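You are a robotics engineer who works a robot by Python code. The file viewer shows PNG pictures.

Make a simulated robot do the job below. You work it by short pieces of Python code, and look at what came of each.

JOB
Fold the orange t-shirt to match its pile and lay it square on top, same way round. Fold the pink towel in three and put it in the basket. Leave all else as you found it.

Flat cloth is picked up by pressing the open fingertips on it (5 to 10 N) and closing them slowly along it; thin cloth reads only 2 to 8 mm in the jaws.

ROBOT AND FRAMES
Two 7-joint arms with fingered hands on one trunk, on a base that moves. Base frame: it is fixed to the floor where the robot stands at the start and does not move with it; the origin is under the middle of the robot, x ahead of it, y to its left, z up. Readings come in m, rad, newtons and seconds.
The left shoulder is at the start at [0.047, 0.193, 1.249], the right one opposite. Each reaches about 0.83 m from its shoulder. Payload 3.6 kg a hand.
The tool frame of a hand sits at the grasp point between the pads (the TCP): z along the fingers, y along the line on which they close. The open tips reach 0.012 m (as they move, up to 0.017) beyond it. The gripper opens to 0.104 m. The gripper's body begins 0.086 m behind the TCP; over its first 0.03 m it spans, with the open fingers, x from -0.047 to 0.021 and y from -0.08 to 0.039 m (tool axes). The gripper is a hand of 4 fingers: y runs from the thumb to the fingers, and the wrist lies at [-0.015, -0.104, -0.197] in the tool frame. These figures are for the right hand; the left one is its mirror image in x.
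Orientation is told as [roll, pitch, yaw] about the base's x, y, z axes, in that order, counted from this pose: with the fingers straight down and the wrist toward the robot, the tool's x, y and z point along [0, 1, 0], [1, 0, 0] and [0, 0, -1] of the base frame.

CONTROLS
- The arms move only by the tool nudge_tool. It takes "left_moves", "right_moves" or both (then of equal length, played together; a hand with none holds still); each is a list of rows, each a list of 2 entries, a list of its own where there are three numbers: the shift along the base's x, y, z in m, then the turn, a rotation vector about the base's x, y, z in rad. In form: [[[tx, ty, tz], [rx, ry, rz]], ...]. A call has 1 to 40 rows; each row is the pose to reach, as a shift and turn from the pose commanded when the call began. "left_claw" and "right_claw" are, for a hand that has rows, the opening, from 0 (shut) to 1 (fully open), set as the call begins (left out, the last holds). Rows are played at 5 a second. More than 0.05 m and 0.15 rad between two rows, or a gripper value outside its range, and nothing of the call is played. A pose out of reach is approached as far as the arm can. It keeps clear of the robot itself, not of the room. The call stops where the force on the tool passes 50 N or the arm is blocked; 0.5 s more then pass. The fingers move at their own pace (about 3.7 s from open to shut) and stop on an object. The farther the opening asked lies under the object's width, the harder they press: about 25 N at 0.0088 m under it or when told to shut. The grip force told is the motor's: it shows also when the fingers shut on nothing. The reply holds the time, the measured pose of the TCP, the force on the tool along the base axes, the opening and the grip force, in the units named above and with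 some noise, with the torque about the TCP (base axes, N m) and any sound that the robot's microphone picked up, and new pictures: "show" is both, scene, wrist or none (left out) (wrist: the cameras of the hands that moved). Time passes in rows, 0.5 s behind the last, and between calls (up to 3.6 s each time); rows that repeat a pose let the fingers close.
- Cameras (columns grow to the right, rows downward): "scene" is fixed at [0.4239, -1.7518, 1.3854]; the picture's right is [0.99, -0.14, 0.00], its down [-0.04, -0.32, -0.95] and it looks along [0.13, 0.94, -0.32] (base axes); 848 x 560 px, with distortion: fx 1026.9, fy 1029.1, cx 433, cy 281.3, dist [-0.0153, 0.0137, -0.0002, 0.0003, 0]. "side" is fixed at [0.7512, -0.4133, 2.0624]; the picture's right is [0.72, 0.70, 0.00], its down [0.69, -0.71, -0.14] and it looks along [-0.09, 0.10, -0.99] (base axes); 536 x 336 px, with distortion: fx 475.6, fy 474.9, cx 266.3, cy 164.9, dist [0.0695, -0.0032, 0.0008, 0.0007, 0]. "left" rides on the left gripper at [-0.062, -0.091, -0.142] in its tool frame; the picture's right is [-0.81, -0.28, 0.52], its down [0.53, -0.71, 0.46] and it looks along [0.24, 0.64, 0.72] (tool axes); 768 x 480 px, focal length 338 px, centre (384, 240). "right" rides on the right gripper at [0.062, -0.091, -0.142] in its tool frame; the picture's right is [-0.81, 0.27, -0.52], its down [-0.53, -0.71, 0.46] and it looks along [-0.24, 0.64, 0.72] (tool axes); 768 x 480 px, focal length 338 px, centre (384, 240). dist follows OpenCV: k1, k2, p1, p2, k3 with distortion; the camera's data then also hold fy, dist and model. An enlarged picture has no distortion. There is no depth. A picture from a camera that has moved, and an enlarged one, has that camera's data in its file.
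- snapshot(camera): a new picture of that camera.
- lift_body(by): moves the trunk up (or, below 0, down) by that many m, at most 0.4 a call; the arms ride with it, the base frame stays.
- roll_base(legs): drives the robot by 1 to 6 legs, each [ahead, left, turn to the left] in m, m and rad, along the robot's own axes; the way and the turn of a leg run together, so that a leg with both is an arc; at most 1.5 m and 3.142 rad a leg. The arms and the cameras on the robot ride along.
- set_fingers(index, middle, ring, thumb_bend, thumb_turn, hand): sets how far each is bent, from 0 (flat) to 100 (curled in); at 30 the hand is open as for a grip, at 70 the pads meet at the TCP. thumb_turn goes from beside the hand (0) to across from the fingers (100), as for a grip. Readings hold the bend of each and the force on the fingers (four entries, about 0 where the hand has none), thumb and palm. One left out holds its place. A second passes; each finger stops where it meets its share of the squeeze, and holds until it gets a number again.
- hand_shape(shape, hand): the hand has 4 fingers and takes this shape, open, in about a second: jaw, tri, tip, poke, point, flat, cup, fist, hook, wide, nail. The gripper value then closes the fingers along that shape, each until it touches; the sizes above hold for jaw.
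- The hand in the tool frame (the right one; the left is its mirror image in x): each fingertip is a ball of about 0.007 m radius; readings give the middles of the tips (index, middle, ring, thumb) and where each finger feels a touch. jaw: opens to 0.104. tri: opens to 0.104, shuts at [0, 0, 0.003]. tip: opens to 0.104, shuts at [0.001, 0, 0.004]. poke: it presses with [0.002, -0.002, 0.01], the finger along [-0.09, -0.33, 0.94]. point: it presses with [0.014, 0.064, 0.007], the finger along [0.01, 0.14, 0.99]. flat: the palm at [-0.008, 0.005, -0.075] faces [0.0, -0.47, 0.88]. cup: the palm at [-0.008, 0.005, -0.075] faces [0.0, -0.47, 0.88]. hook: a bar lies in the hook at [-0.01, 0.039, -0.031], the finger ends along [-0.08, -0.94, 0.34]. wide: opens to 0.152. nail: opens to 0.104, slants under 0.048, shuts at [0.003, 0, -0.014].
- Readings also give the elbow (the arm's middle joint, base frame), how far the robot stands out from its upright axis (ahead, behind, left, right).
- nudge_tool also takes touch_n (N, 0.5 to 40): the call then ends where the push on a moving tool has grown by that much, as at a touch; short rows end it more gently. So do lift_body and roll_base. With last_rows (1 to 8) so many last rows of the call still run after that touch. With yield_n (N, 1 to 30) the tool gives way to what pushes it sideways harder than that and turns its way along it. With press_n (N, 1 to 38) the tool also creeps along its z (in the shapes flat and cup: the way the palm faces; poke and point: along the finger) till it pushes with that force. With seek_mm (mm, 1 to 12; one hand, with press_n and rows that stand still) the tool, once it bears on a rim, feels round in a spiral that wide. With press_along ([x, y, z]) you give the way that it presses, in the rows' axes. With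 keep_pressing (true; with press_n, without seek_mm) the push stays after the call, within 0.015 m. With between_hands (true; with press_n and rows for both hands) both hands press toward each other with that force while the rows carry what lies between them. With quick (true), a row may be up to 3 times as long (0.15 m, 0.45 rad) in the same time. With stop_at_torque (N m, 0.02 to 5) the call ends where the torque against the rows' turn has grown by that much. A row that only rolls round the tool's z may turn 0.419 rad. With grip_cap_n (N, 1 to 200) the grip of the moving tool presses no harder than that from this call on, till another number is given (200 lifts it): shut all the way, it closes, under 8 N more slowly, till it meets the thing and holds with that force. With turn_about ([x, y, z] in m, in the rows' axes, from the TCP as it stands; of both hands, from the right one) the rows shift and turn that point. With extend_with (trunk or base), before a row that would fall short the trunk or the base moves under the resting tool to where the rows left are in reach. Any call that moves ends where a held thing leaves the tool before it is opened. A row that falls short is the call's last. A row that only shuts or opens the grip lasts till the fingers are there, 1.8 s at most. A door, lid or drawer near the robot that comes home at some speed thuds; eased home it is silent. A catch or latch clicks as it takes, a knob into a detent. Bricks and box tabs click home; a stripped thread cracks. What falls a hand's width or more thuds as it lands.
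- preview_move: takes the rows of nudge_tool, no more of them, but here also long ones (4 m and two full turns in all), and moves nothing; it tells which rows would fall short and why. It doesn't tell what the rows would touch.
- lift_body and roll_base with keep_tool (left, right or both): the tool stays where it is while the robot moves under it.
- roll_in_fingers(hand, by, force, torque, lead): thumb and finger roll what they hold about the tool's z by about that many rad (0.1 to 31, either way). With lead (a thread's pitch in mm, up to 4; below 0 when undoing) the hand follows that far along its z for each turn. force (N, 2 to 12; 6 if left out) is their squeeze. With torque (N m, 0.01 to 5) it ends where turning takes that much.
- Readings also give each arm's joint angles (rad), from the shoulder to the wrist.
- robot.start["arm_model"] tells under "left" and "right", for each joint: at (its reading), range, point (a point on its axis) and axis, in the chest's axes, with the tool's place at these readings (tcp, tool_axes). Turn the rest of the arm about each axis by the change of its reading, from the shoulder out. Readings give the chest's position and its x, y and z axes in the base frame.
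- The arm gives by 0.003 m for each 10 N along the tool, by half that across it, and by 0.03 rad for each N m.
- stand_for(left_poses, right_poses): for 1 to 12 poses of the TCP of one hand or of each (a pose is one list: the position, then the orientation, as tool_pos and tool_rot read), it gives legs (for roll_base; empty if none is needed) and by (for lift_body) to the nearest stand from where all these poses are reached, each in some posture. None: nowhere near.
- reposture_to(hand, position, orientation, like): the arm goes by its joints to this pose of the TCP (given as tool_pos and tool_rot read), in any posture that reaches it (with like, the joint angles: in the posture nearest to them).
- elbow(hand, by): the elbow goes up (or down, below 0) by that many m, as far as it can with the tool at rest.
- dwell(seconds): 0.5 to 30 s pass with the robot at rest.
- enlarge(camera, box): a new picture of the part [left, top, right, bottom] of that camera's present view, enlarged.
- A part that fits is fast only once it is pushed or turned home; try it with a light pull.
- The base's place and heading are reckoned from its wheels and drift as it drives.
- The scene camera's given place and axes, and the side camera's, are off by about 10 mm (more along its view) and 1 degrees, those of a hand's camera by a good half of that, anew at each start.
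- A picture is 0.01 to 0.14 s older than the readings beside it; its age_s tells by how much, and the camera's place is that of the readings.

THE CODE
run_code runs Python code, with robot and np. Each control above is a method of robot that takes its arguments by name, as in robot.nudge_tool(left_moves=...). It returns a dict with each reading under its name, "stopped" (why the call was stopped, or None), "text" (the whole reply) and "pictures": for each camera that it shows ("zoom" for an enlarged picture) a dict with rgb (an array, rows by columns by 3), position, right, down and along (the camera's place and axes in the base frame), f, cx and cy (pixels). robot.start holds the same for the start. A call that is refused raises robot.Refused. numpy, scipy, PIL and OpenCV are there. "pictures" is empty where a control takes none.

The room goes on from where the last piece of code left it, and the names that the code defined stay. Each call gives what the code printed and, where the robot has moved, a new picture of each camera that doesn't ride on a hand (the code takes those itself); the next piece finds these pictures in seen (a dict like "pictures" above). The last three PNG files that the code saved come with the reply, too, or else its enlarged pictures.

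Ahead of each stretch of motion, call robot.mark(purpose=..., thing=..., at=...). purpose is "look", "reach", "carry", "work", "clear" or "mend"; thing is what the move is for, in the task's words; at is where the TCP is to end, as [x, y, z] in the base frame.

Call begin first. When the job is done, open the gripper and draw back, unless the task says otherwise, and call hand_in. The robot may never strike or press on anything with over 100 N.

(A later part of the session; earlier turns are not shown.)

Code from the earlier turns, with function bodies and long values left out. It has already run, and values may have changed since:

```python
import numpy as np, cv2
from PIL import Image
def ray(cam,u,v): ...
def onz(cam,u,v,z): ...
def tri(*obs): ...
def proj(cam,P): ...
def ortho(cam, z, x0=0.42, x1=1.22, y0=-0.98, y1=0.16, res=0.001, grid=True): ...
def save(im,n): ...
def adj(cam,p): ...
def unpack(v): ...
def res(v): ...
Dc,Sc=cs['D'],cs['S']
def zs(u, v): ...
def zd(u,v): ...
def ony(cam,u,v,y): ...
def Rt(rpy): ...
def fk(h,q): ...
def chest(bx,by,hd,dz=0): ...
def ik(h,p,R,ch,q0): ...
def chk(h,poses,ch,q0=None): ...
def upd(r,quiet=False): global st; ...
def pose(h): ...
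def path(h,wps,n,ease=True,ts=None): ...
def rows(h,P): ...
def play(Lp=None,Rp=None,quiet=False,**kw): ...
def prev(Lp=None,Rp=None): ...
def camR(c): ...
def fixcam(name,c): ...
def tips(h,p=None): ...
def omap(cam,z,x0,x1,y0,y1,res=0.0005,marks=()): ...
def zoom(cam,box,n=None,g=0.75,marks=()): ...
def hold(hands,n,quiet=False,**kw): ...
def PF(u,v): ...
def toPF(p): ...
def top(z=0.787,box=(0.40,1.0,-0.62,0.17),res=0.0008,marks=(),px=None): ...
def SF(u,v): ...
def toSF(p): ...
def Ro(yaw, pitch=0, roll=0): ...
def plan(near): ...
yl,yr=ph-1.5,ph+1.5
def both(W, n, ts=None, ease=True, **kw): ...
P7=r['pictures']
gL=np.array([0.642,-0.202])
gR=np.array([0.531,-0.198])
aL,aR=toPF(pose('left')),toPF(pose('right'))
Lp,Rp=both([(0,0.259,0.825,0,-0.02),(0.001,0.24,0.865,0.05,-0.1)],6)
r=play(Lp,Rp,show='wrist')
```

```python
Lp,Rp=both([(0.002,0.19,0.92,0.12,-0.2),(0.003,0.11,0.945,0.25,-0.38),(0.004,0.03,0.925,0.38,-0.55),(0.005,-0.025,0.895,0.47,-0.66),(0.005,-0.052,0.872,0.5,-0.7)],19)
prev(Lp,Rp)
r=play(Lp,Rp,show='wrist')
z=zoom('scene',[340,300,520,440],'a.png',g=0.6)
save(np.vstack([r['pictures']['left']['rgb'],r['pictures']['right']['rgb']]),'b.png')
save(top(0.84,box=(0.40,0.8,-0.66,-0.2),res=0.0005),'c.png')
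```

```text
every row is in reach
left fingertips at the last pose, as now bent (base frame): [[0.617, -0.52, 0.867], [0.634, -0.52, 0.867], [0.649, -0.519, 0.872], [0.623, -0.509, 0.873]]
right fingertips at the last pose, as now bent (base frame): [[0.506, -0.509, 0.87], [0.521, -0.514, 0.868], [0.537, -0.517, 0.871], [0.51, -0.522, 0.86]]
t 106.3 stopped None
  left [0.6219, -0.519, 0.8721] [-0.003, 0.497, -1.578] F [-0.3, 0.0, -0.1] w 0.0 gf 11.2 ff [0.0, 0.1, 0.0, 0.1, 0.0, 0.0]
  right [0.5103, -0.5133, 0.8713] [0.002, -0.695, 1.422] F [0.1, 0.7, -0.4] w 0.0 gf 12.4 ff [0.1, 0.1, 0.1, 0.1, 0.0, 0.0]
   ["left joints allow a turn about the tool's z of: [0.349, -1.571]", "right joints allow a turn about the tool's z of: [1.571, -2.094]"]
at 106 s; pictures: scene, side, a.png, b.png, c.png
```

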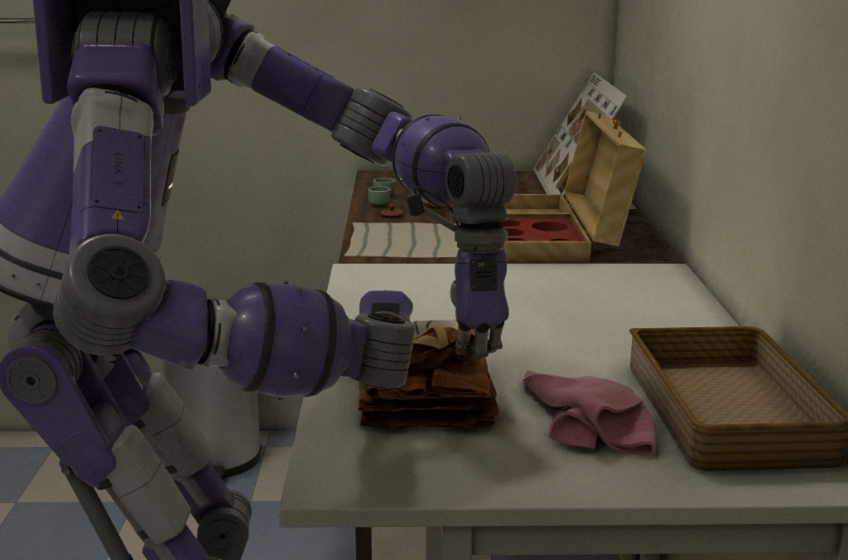

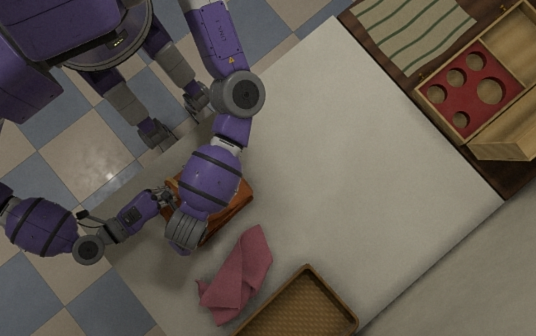

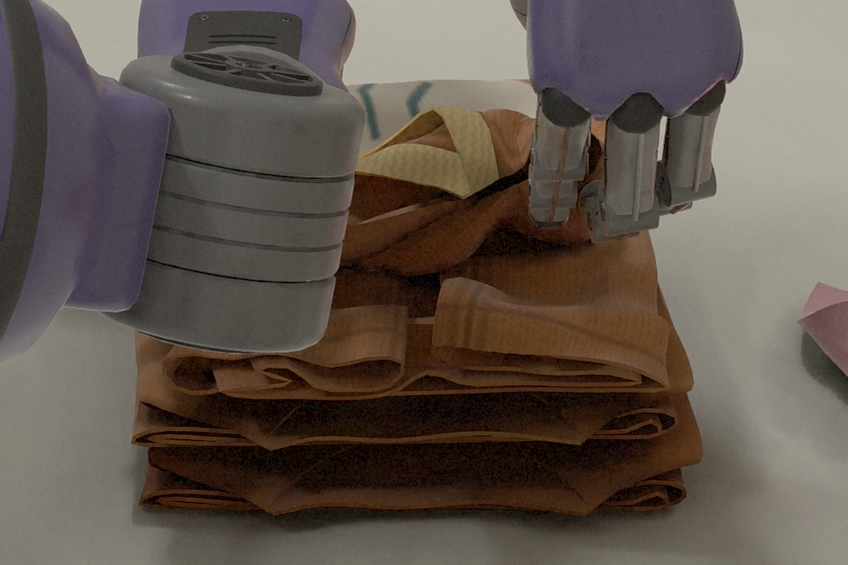

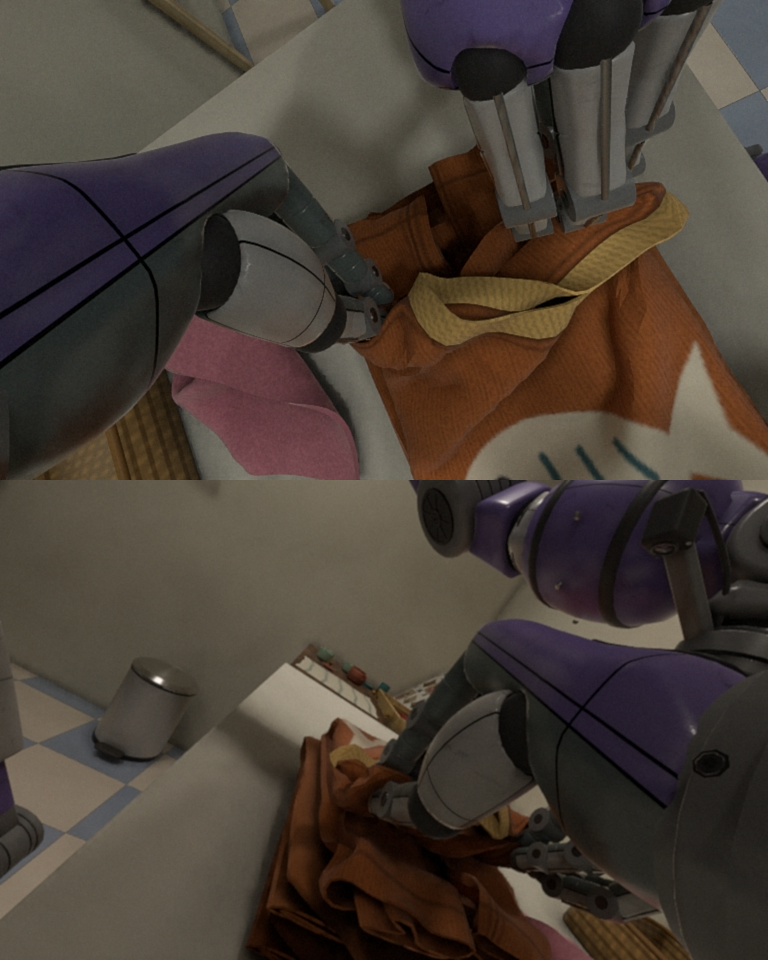

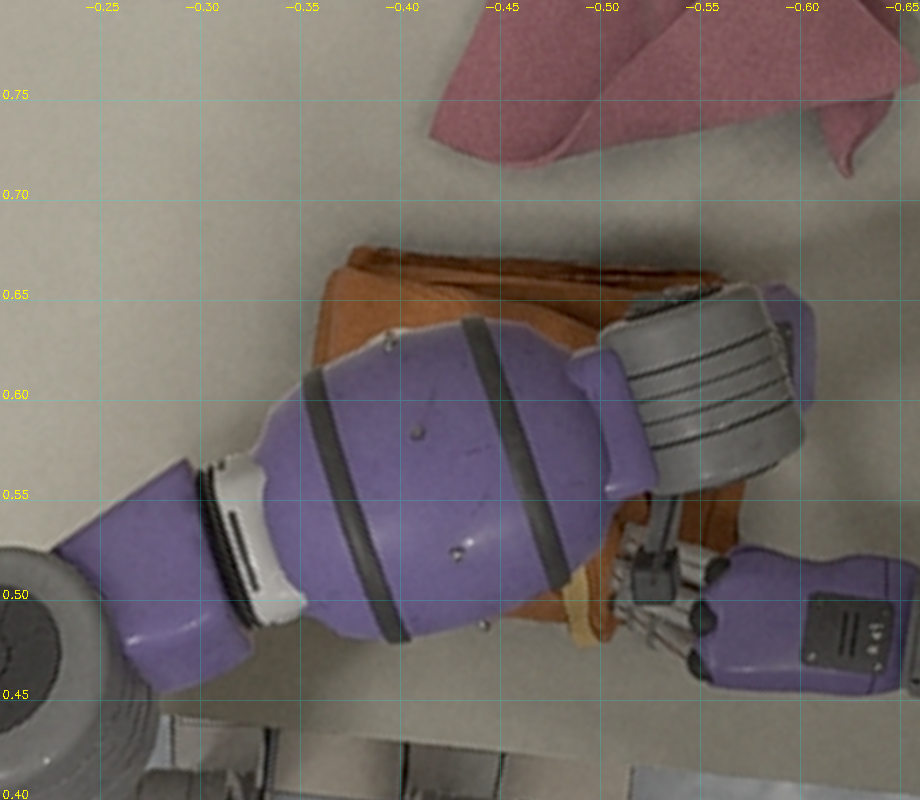

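```python
zL=zoom('left',[320,130,740,480],'a.png',g=0.6)
zR=zoom('right',[230,210,560,480],'b.png',g=0.45)
zS=zoom('scene',[390,310,510,400],'c.png',g=0.5)
```

```text
at 106 s; pictures: a.png, b.png, c.png
```

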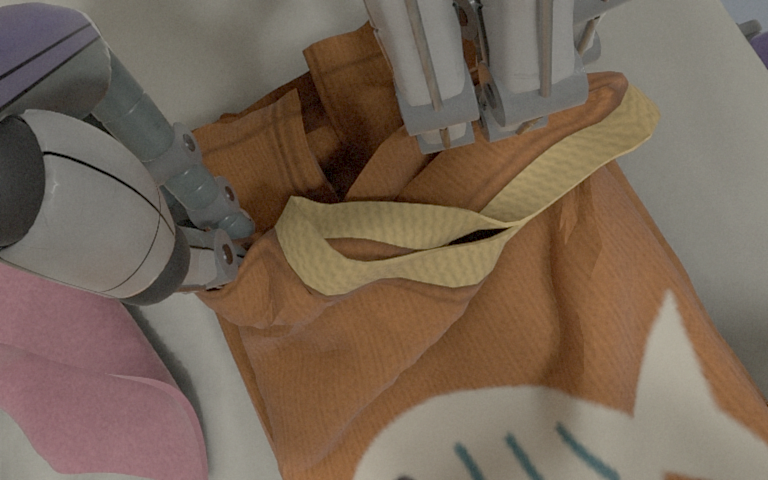

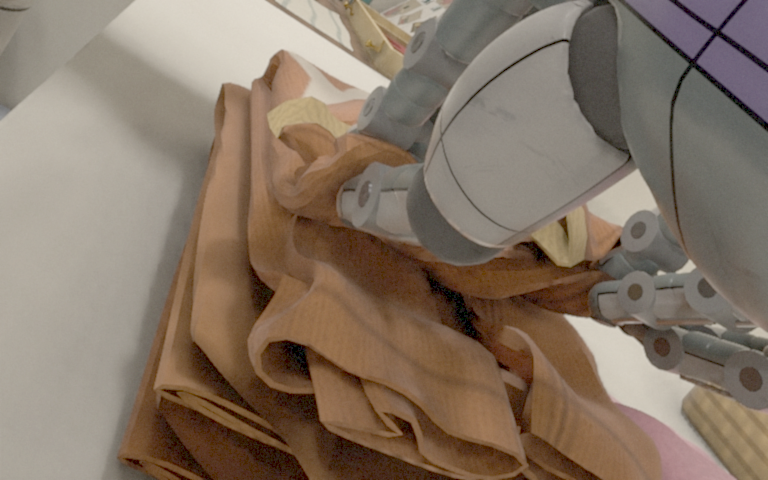

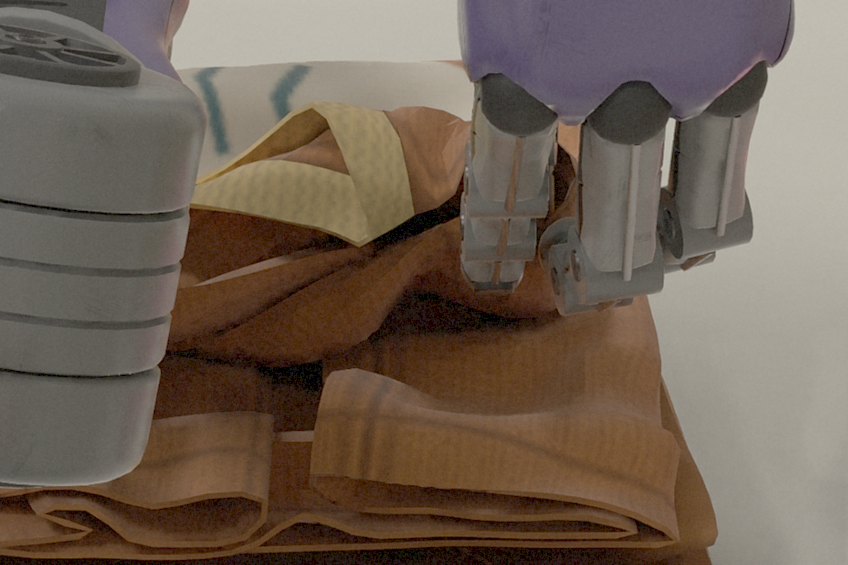

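```python
robot.mark(purpose='clear',thing='orange t-shirt',at=[*PF(-0.062,-0.125),0.905])
Lp=path('left',[[*PF(0.060,-0.062),0.870,0,0.5,yl],[*PF(0.066,-0.085),0.874,0,0.42,yl],[*PF(0.068,-0.112),0.888,0,0.25,yl],[*PF(0.068,-0.118),0.925,0,0.05,yl]],12,ts=[0,2.5,6,9,12],ease=False)
Rp=path('right',[[*PF(-0.061,-0.063),0.870,0,-0.7,yr],[*PF(-0.061,-0.088),0.876,0,-0.62,yr],[*PF(-0.061,-0.115),0.888,0,-0.45,yr],[*PF(-0.061,-0.122),0.925,0,-0.2,yr]],12,ts=[0,2.5,6,9,12],ease=False)
prev(Lp,Rp)
r=play(Lp,Rp,left_claw=0.2,right_claw=0.2,show='wrist');P8=r['pictures']
zS=zoom('scene',[340,300,520,440],'a.png',g=0.55)
save(np.vstack([r['pictures']['left']['rgb'],r['pictures']['right']['rgb']]),'b.png')
save(top(0.85,box=(0.40,0.8,-0.66,-0.2),res=0.0005),'c.png')
```

```text
every row is in reach
left fingertips at the last pose, as now bent (base frame): [[0.629, -0.59, 0.921], [0.646, -0.59, 0.921], [0.661, -0.587, 0.925], [0.635, -0.579, 0.921]]
right fingertips at the last pose, as now bent (base frame): [[0.5, -0.578, 0.922], [0.516, -0.583, 0.922], [0.532, -0.584, 0.925], [0.504, -0.592, 0.919]]
t 109.2 stopped None
  left [0.6335, -0.5875, 0.9254] [0.004, 0.058, -1.583] F [-0.3, 0.2, -0.2] w 0.0225 gf 0.0 ff [0.0, 0.0, 0.1, 0.0, 0.0, 0.0]
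  right [0.5046, -0.5804, 0.9251] [0.0, -0.202, 1.421] F [-0.3, 0.0, -0.2] w 0.0207 gf 0.0 ff [0.0, 0.1, 0.1, 0.0, 0.0, 0.0]
   ["left joints allow a turn about the tool's z of: [0.524, -1.396]", "right joints allow a turn about the tool's z of: [0.524, -2.793]"]
at 109 s; pictures: scene, side, a.png, b.png, c.png
```

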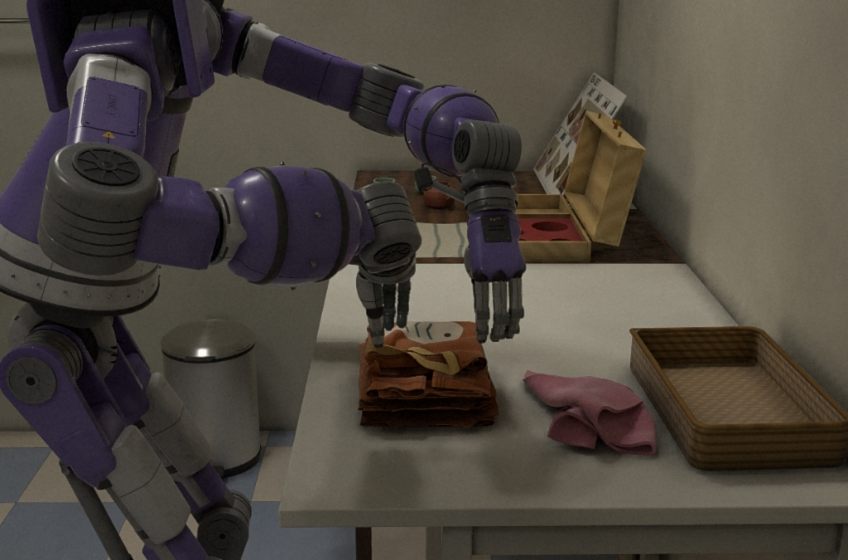

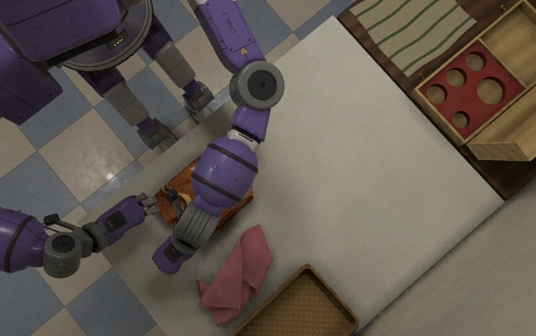

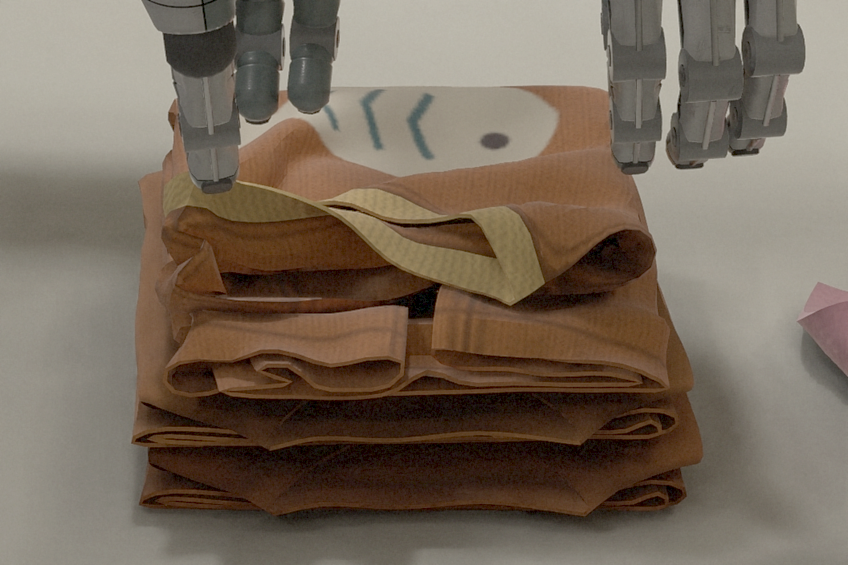

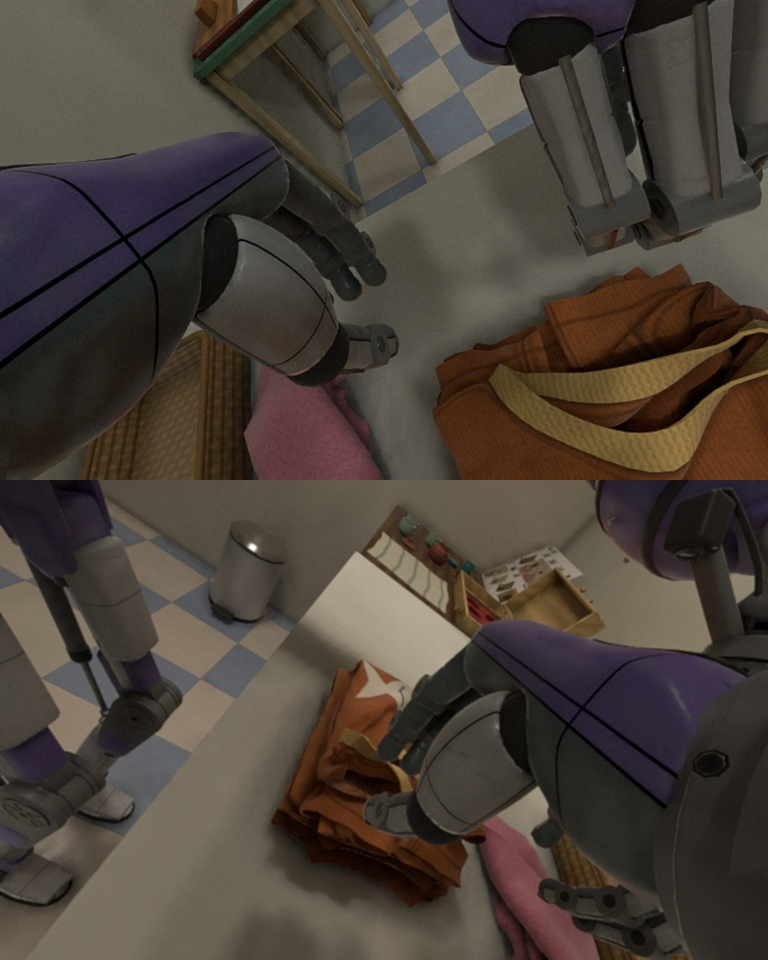

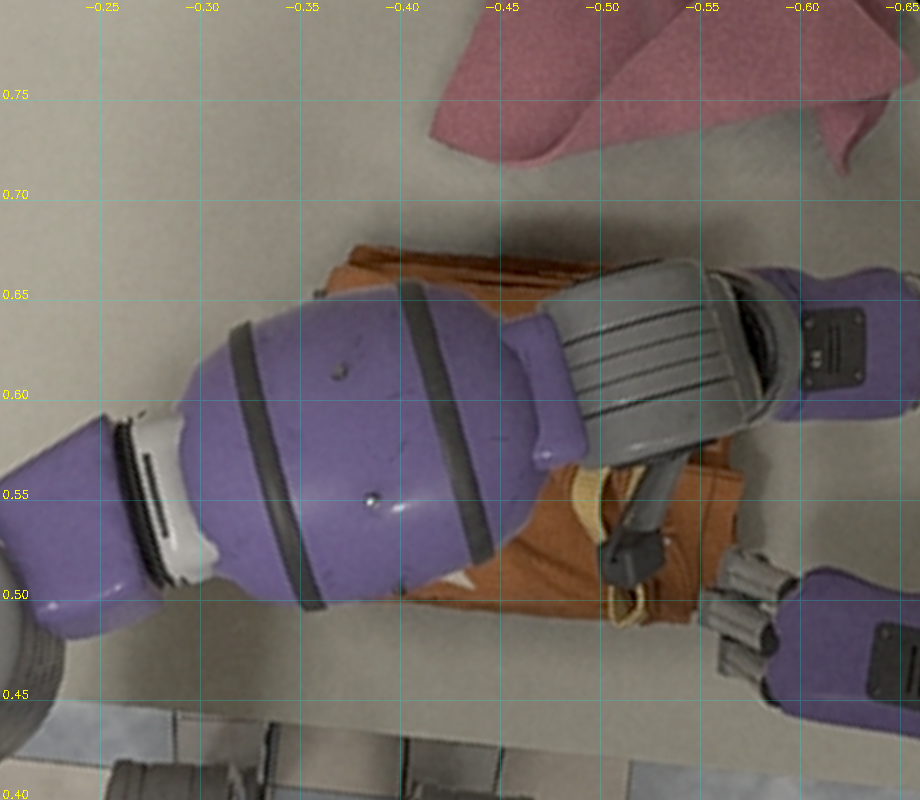

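```python
robot.mark(purpose='clear',thing='orange t-shirt',at=[0.73,-0.24,0.95])
Lp=path('left',[[0.67,-0.45,0.955,0,0,-1.35],[0.73,-0.24,0.95,0,0,-0.8]],11)
r=play(Lp,show='wrist');P9=r['pictures']
zS=zoom('scene',[350,305,510,430],'a.png',g=0.55)
zD=zoom('side',[140,135,270,255],'b.png',g=0.55)
zR=zoom('right',[250,160,510,440],'c.png',g=0.5)
```

```text
t 111.8 stopped None
  left [0.7305, -0.2397, 0.949] [-0.004, -0.003, -0.799] F [-0.4, 0.0, -0.4] w 0.0223 gf 0.1 ff [0.1, 0.0, 0.0, 0.0, 0.1, 0.1]
  right [0.5048, -0.5804, 0.9251] [0.0, -0.204, 1.421] F [-0.2, 0.0, -0.6] w 0.0207 gf 0.0 ff [0.0, 0.1, 0.1, 0.0, 0.0, 0.0]
   ["left joints allow a turn about the tool's z of: [2.793, -2.793]"]
at 112 s; pictures: scene, side, a.png, b.png, c.png
```

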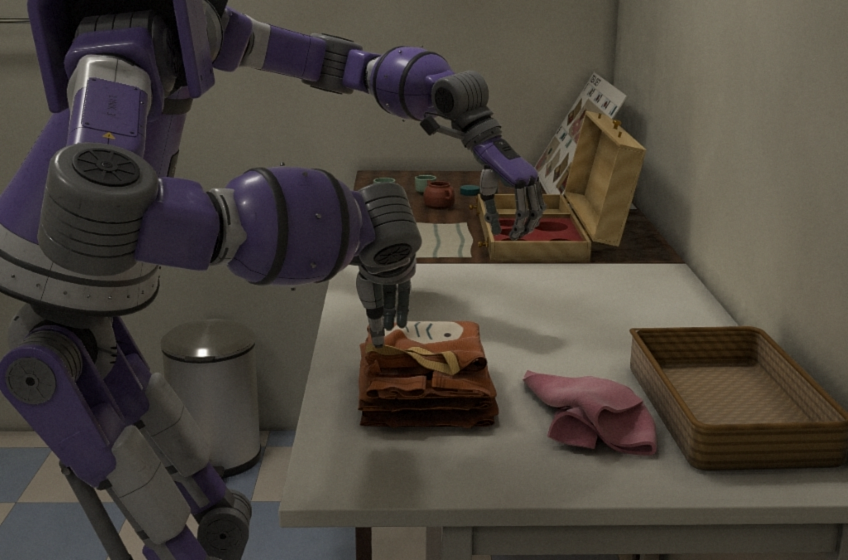

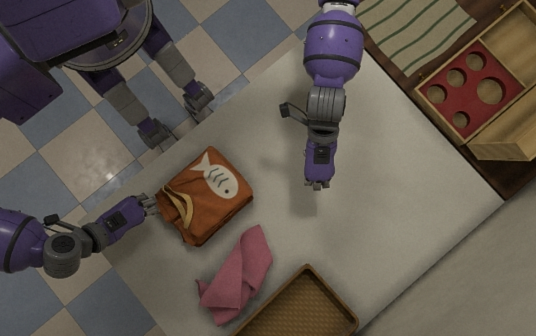

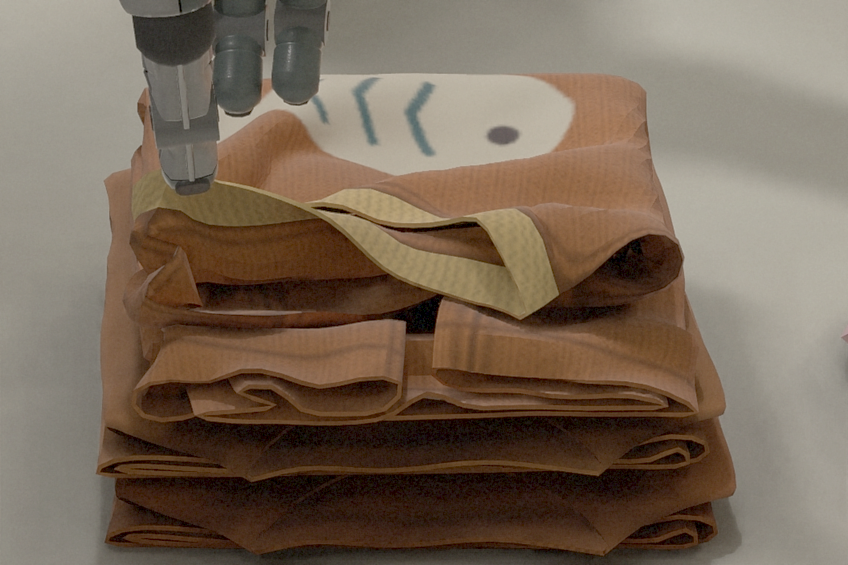

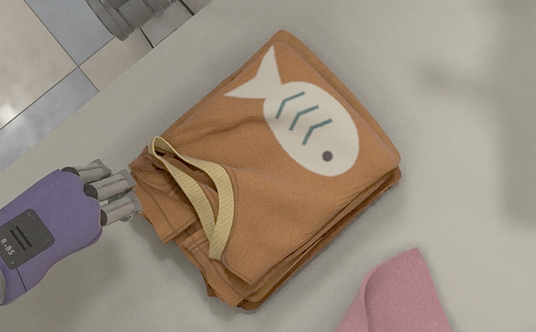

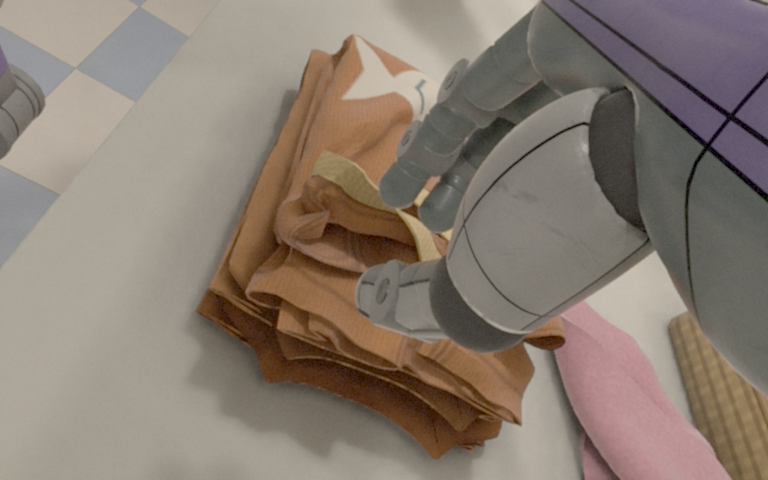

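```python
for n,o in [('near collar top',[(zD,156,138),(zR,324,152),(zS,152,170)]),('far tip',[(zD,211,258),(zS,520,317)]),('eye',[(zD,327,156),(zS,502,135)]),('far shoulder',[(zD,252,284),(zS,682,255)]),('front neck',[(zD,229,180),(zS,365,190)]),('fold far',[(zD,398,160),(zS,645,85)]),('tail1',[(zD,224,96),(zR,341,99)]),('tail2',[(zD,274,45),(zR,355,37)]),('hem near',[(zD,130,165),(zR,246,293),(zS,134,400)]),('hem far',[(zD,234,306),(zR,521,422),(zS,696,410)])]:
    p,e=tri(*o);print(n,p,toPF(p),e)
print(tri((zR,327,212),(zS,183,248)))
save(omap(zD,0.86,0.44,0.72,-0.62,-0.32,res=0.0004),'a.png')
```

```text
near collar top [ 0.4964 -0.5062  0.8822] [-0.0754 -0.0484] [0.0002, 0.0056, 0.0055]
far tip [ 0.6032 -0.5506  0.8533] [ 0.0345 -0.0841] [0.0014, 0.0014]
eye [ 0.6162 -0.4114  0.854 ] [0.0363 0.0557] [0.0003, 0.0003]
far shoulder [ 0.6496 -0.5404  0.866 ] [ 0.08   -0.0702] [0.0005, 0.0005]
front neck [ 0.5666 -0.488   0.8685] [-0.0069 -0.0247] [0.002, 0.002]
fold far [ 0.6673 -0.3691  0.8526] [0.0839 0.1019] [0.0019, 0.0019]
tail1 [ 0.5071 -0.4368  0.8557] [-0.0704  0.0216] [0.0015, 0.0015]
tail2 [ 0.5081 -0.3715  0.8566] [-0.0746  0.0868] [0.0003, 0.0003]
hem near [ 0.489  -0.5489  0.8299] [-0.0794 -0.0915] [0.0051, 0.0059, 0.0042]
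hem far [ 0.6482 -0.5693  0.8293] [ 0.0809 -0.0991] [0.0007, 0.002, 0.0019]
(array([ 0.5057, -0.5271,  0.8681]), [0.0027, 0.0027])
at 112 s; pictures: a.png
```

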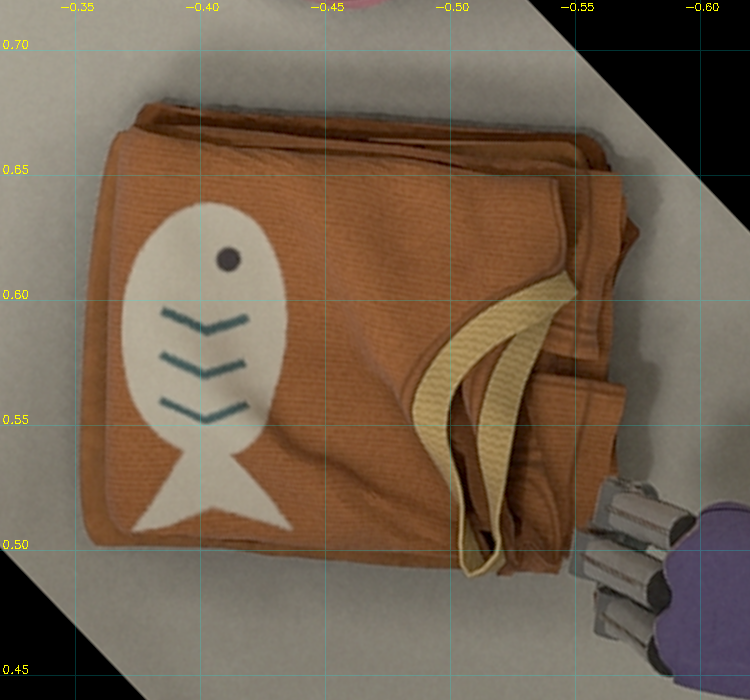

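```python
robot.mark(purpose='mend',thing='orange t-shirt',at=[*PF(-0.058,-0.128),0.861])
W=[(-0.066,-0.075,0.918,-0.05),(-0.068,-0.056,0.895,0),(-0.068,-0.058,0.871,0),(-0.064,-0.095,0.867,0),(-0.058,-0.128,0.860,0)]
Rp=path('right',[[*PF(u,v),z,0,p,yr] for u,v,z,p in W],16,ts=[0,3.5,6.5,9,12.5,16],ease=False)
r=play(Rp=Rp,right_claw=0.65,show='wrist')
zS=zoom('scene',[350,305,510,430],'a.png',g=0.55)
zD=zoom('side',[140,135,270,255],'b.png',g=0.55)
zR=zoom('right',[250,130,510,400],'c.png',g=0.5)
```

```text
t 115.5 stopped None
  left [0.7304, -0.24, 0.9492] [-0.005, -0.005, -0.799] F [0.0, 0.3, -0.3] w 0.0223 gf 0.1 ff [0.0, 0.0, 0.1, 0.0, 0.0, 0.1]
  right [0.5077, -0.5873, 0.8603] [0.002, 0.004, 1.421] F [-0.1, -0.2, -0.1] w 0.069 gf 0.1 ff [0.0, 0.0, 0.1, 0.0, 0.0, 0.1]
   ["right joints allow a turn about the tool's z of: [2.793, -3.316]"]
at 115 s; pictures: scene, side, a.png, b.png, c.png
```

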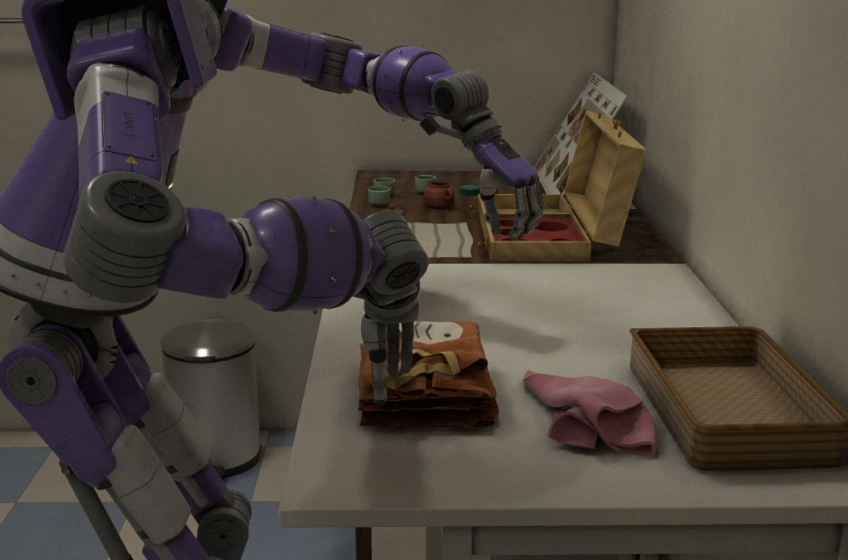

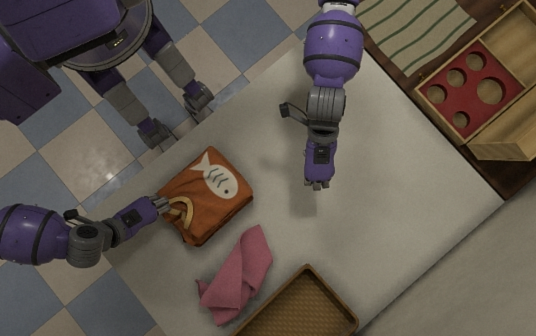

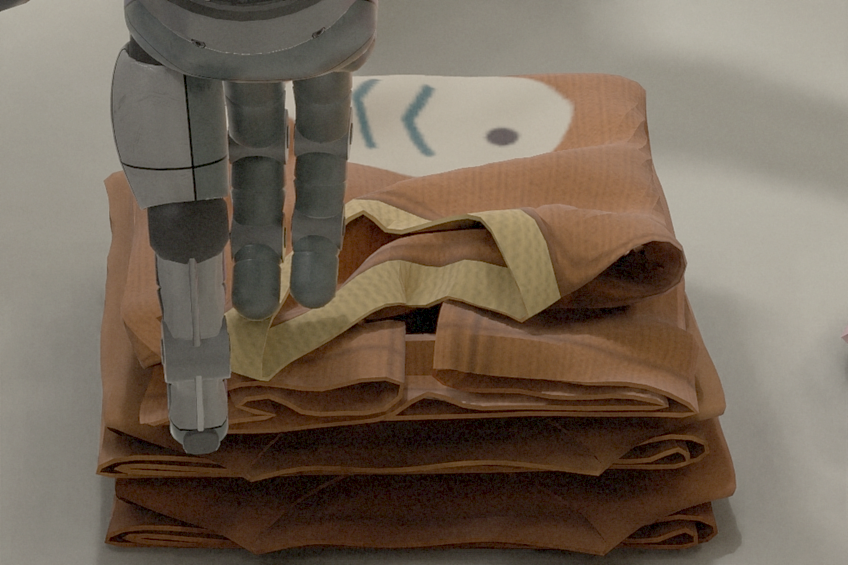

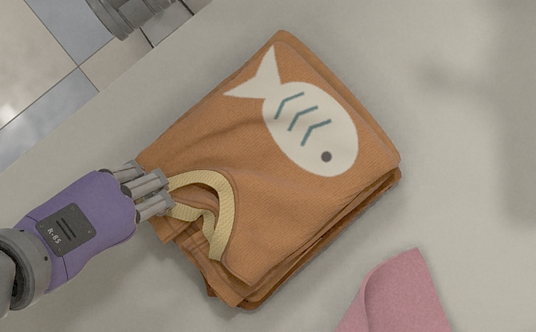

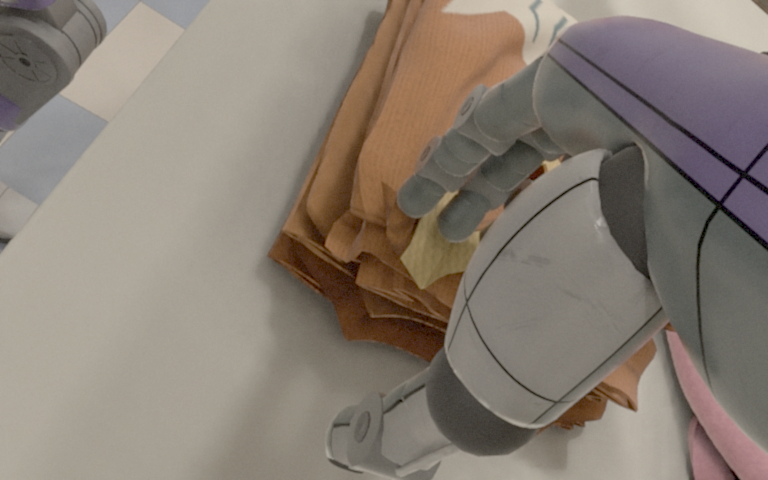

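```python
robot.mark(purpose='work',thing='orange t-shirt',at=[*PF(0.05,-0.122),0.856])
W=[(-0.050,-0.125,0.885,0),(0.0,-0.105,0.898,0),(0.042,-0.090,0.884,0),(0.044,-0.092,0.858,0),(0.050,-0.120,0.855,0)]
Rp=path('right',[[*PF(u,v),z,0,p,yr] for u,v,z,p in W],14,ts=[0,2,4.5,7,10,14],ease=False)
r=play(Rp=Rp,show='wrist')
zS=zoom('scene',[350,305,510,430],'a.png',g=0.55)
zD=zoom('side',[140,135,270,255],'b.png',g=0.55)
save(r['pictures']['right']['rgb'],'c.png')
```

```text
t 118.6 stopped None
  left [0.7304, -0.24, 0.9493] [-0.004, -0.005, -0.799] F [0.1, 0.2, -0.4] w 0.0223 gf 0.0 ff [0.0, 0.0, 0.1, 0.0, 0.1, 0.0]
  right [0.6156, -0.5878, 0.8546] [0.002, -0.005, 1.419] F [-0.4, 0.0, -0.4] w 0.069 gf 0.1 ff [0.1, 0.0, 0.0, 0.0, 0.1, 0.0]
   ["right joints allow a turn about the tool's z of: [3.491, -2.269]"]
at 119 s; pictures: scene, side, a.png, b.png, c.png
```

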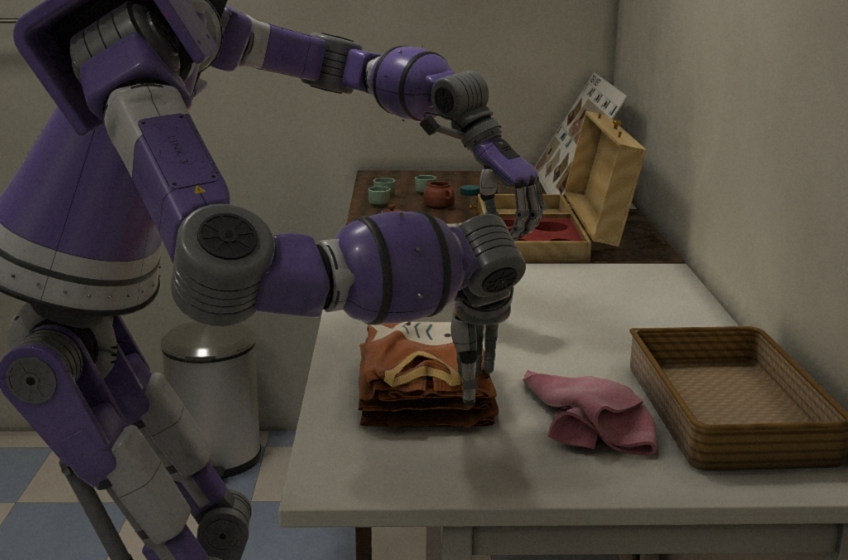

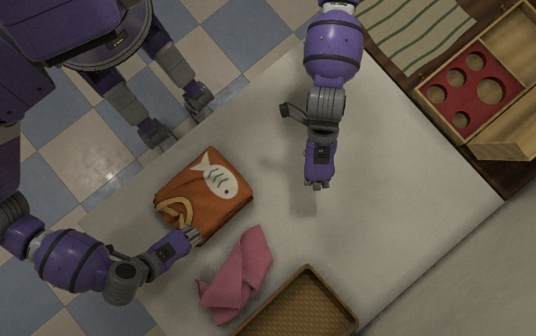

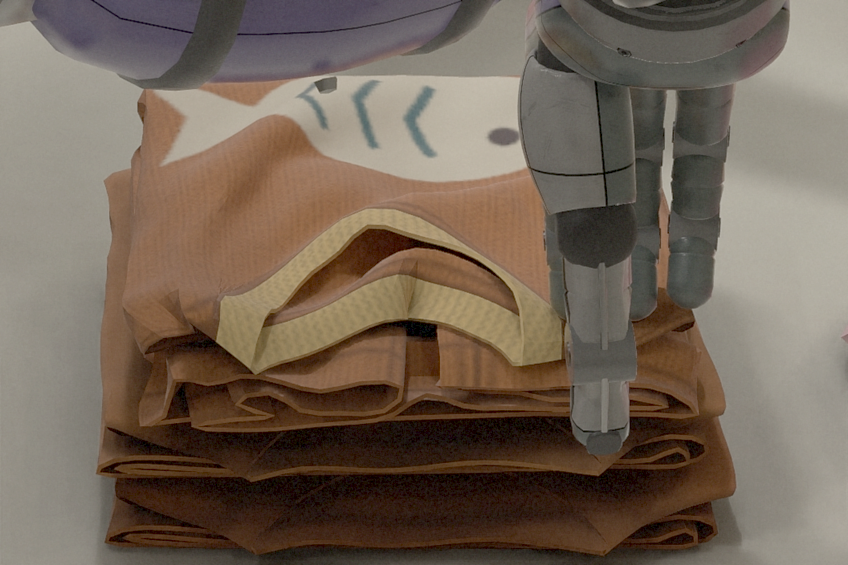

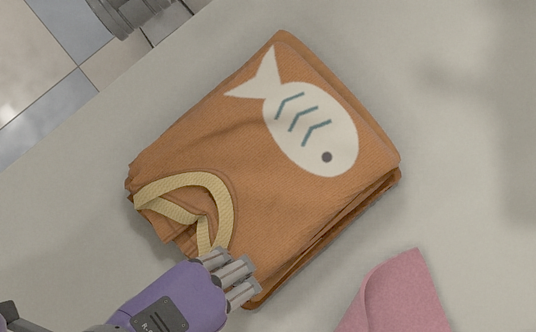

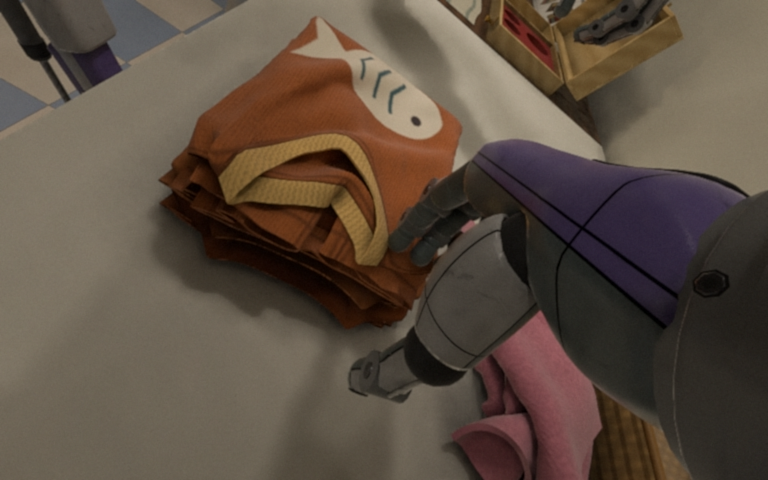

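```python
zD=zoom('side',[180,215,290,335],'a.png',g=0.6)
im=np.array(Image.open('a.png'));save(cv2.resize(im,None,fx=2,fy=2,interpolation=cv2.INTER_CUBIC),'a.png')
zS=zoom('scene',[515,360,665,465],'b.png',g=0.55)
s=robot.snapshot(camera='left');Lc=fixcam('left',s['pictures']['left']);save(Lc['rgb'],'c.png')
```

```text
at 119 s; pictures: a.png, b.png, c.png
```

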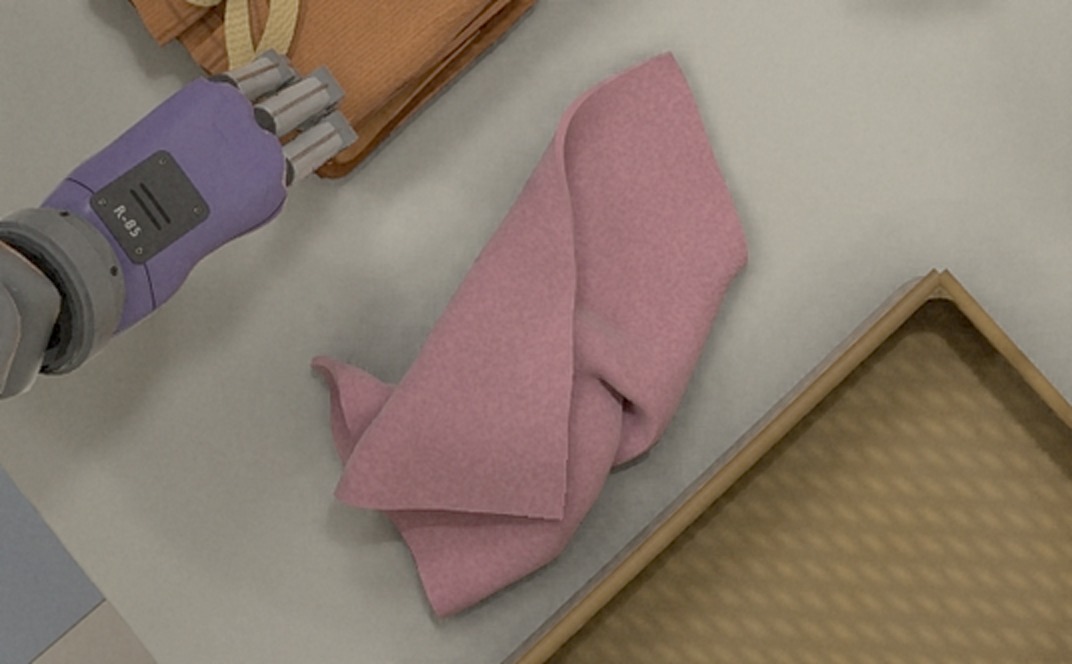

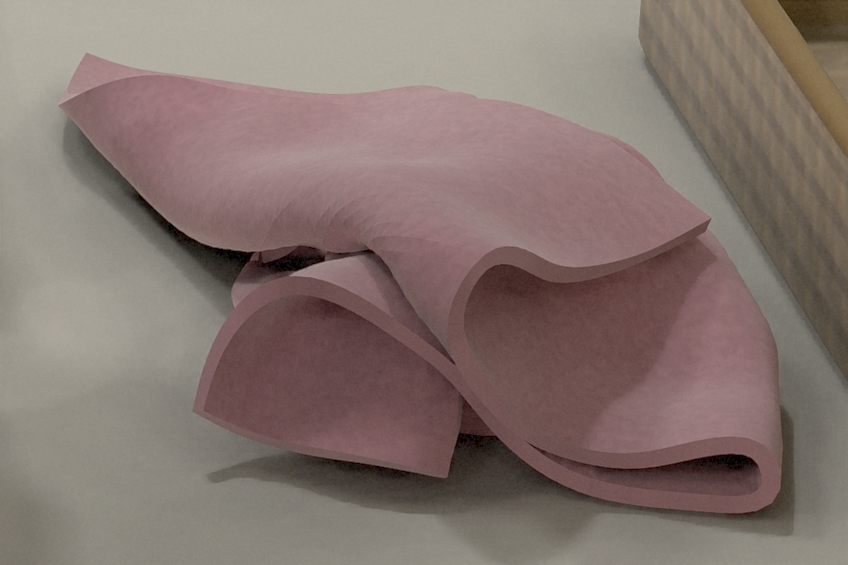

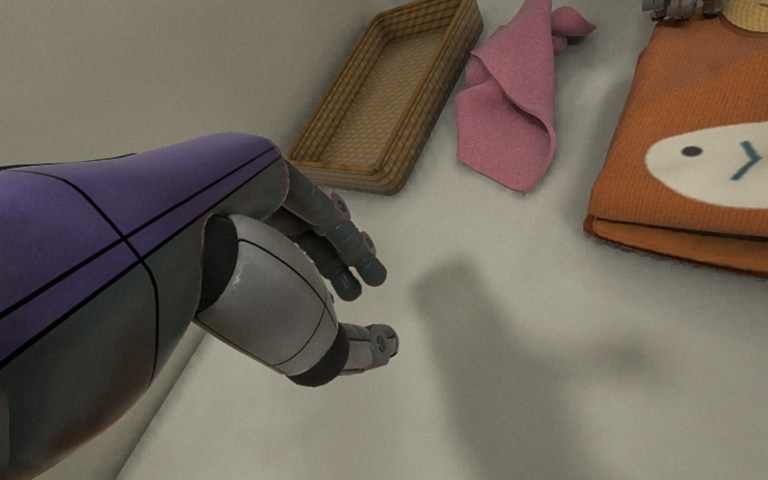

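```python
zL=zoom('left',[420,0,630,200],'a.png',g=0.6)
zR=zoom('right',[430,290,650,480],'b.png',g=0.55)
h=lambda u,v:(zD,u/2,v/2)
T={}
for n,o in [('A',[h(670,53),(zS,87,54),(Lc,525,193)]),('B',[h(561,519),(zS,710,221)]),('fold AB',[h(566,115),(zS,60,104)]),('loop',[h(337,495),(zS,495,250)]),('tip',[h(442,615),(zS,778,480)]),('small',[h(313,361),(zS,195,410)]),('E',[h(747,260),(Lc,457,157)])]:
    p,e=tri(*o);T[n]=p;print(n,p,e)
print(onz(zS,447,476,0.79),onz(zS,600,497,0.789))
print('basket',[onz(Sc,u,v,0.846) for u,v in[(631,329),(762,328),(698,429),(848,420)]],[onz(Sc,u,v,0.789) for u,v in[(630,369),(697,470),(846,466),(668,368),(758,366)]])
```

```text
A [ 0.7323 -0.414   0.794 ] [0.0006, 0.0018, 0.0021]
B [ 0.8426 -0.599   0.8259] [0.0005, 0.0005]
fold AB [ 0.716  -0.4685  0.8053] [0.0016, 0.0016]
loop [ 0.7665 -0.6577  0.8505] [0.0052, 0.0052]
tip [ 0.8357 -0.6722  0.796 ] [0.0012, 0.0012]
small [ 0.7114 -0.6312  0.8005] [0.0001, 0.0001]
E [ 0.824  -0.4603  0.7913] [0.002, 0.002]
[ 0.7664 -0.6502  0.79  ] [ 0.7988 -0.6625  0.789 ]
basket [array([ 0.8893, -0.4002,  0.846 ]), array([ 1.0819, -0.4193,  0.846 ]), array([ 0.8672, -0.7216,  0.846 ]), array([ 1.0534, -0.721 ,  0.846 ])] [array([ 0.887 , -0.4146,  0.789 ]), array([ 0.8732, -0.7161,  0.789 ]), array([ 1.0547, -0.7289,  0.789 ]), array([ 0.9437, -0.4178,  0.789 ]), array([ 1.0787, -0.4267,  0.789 ])]
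at 119 s; pictures: a.png, b.png
```

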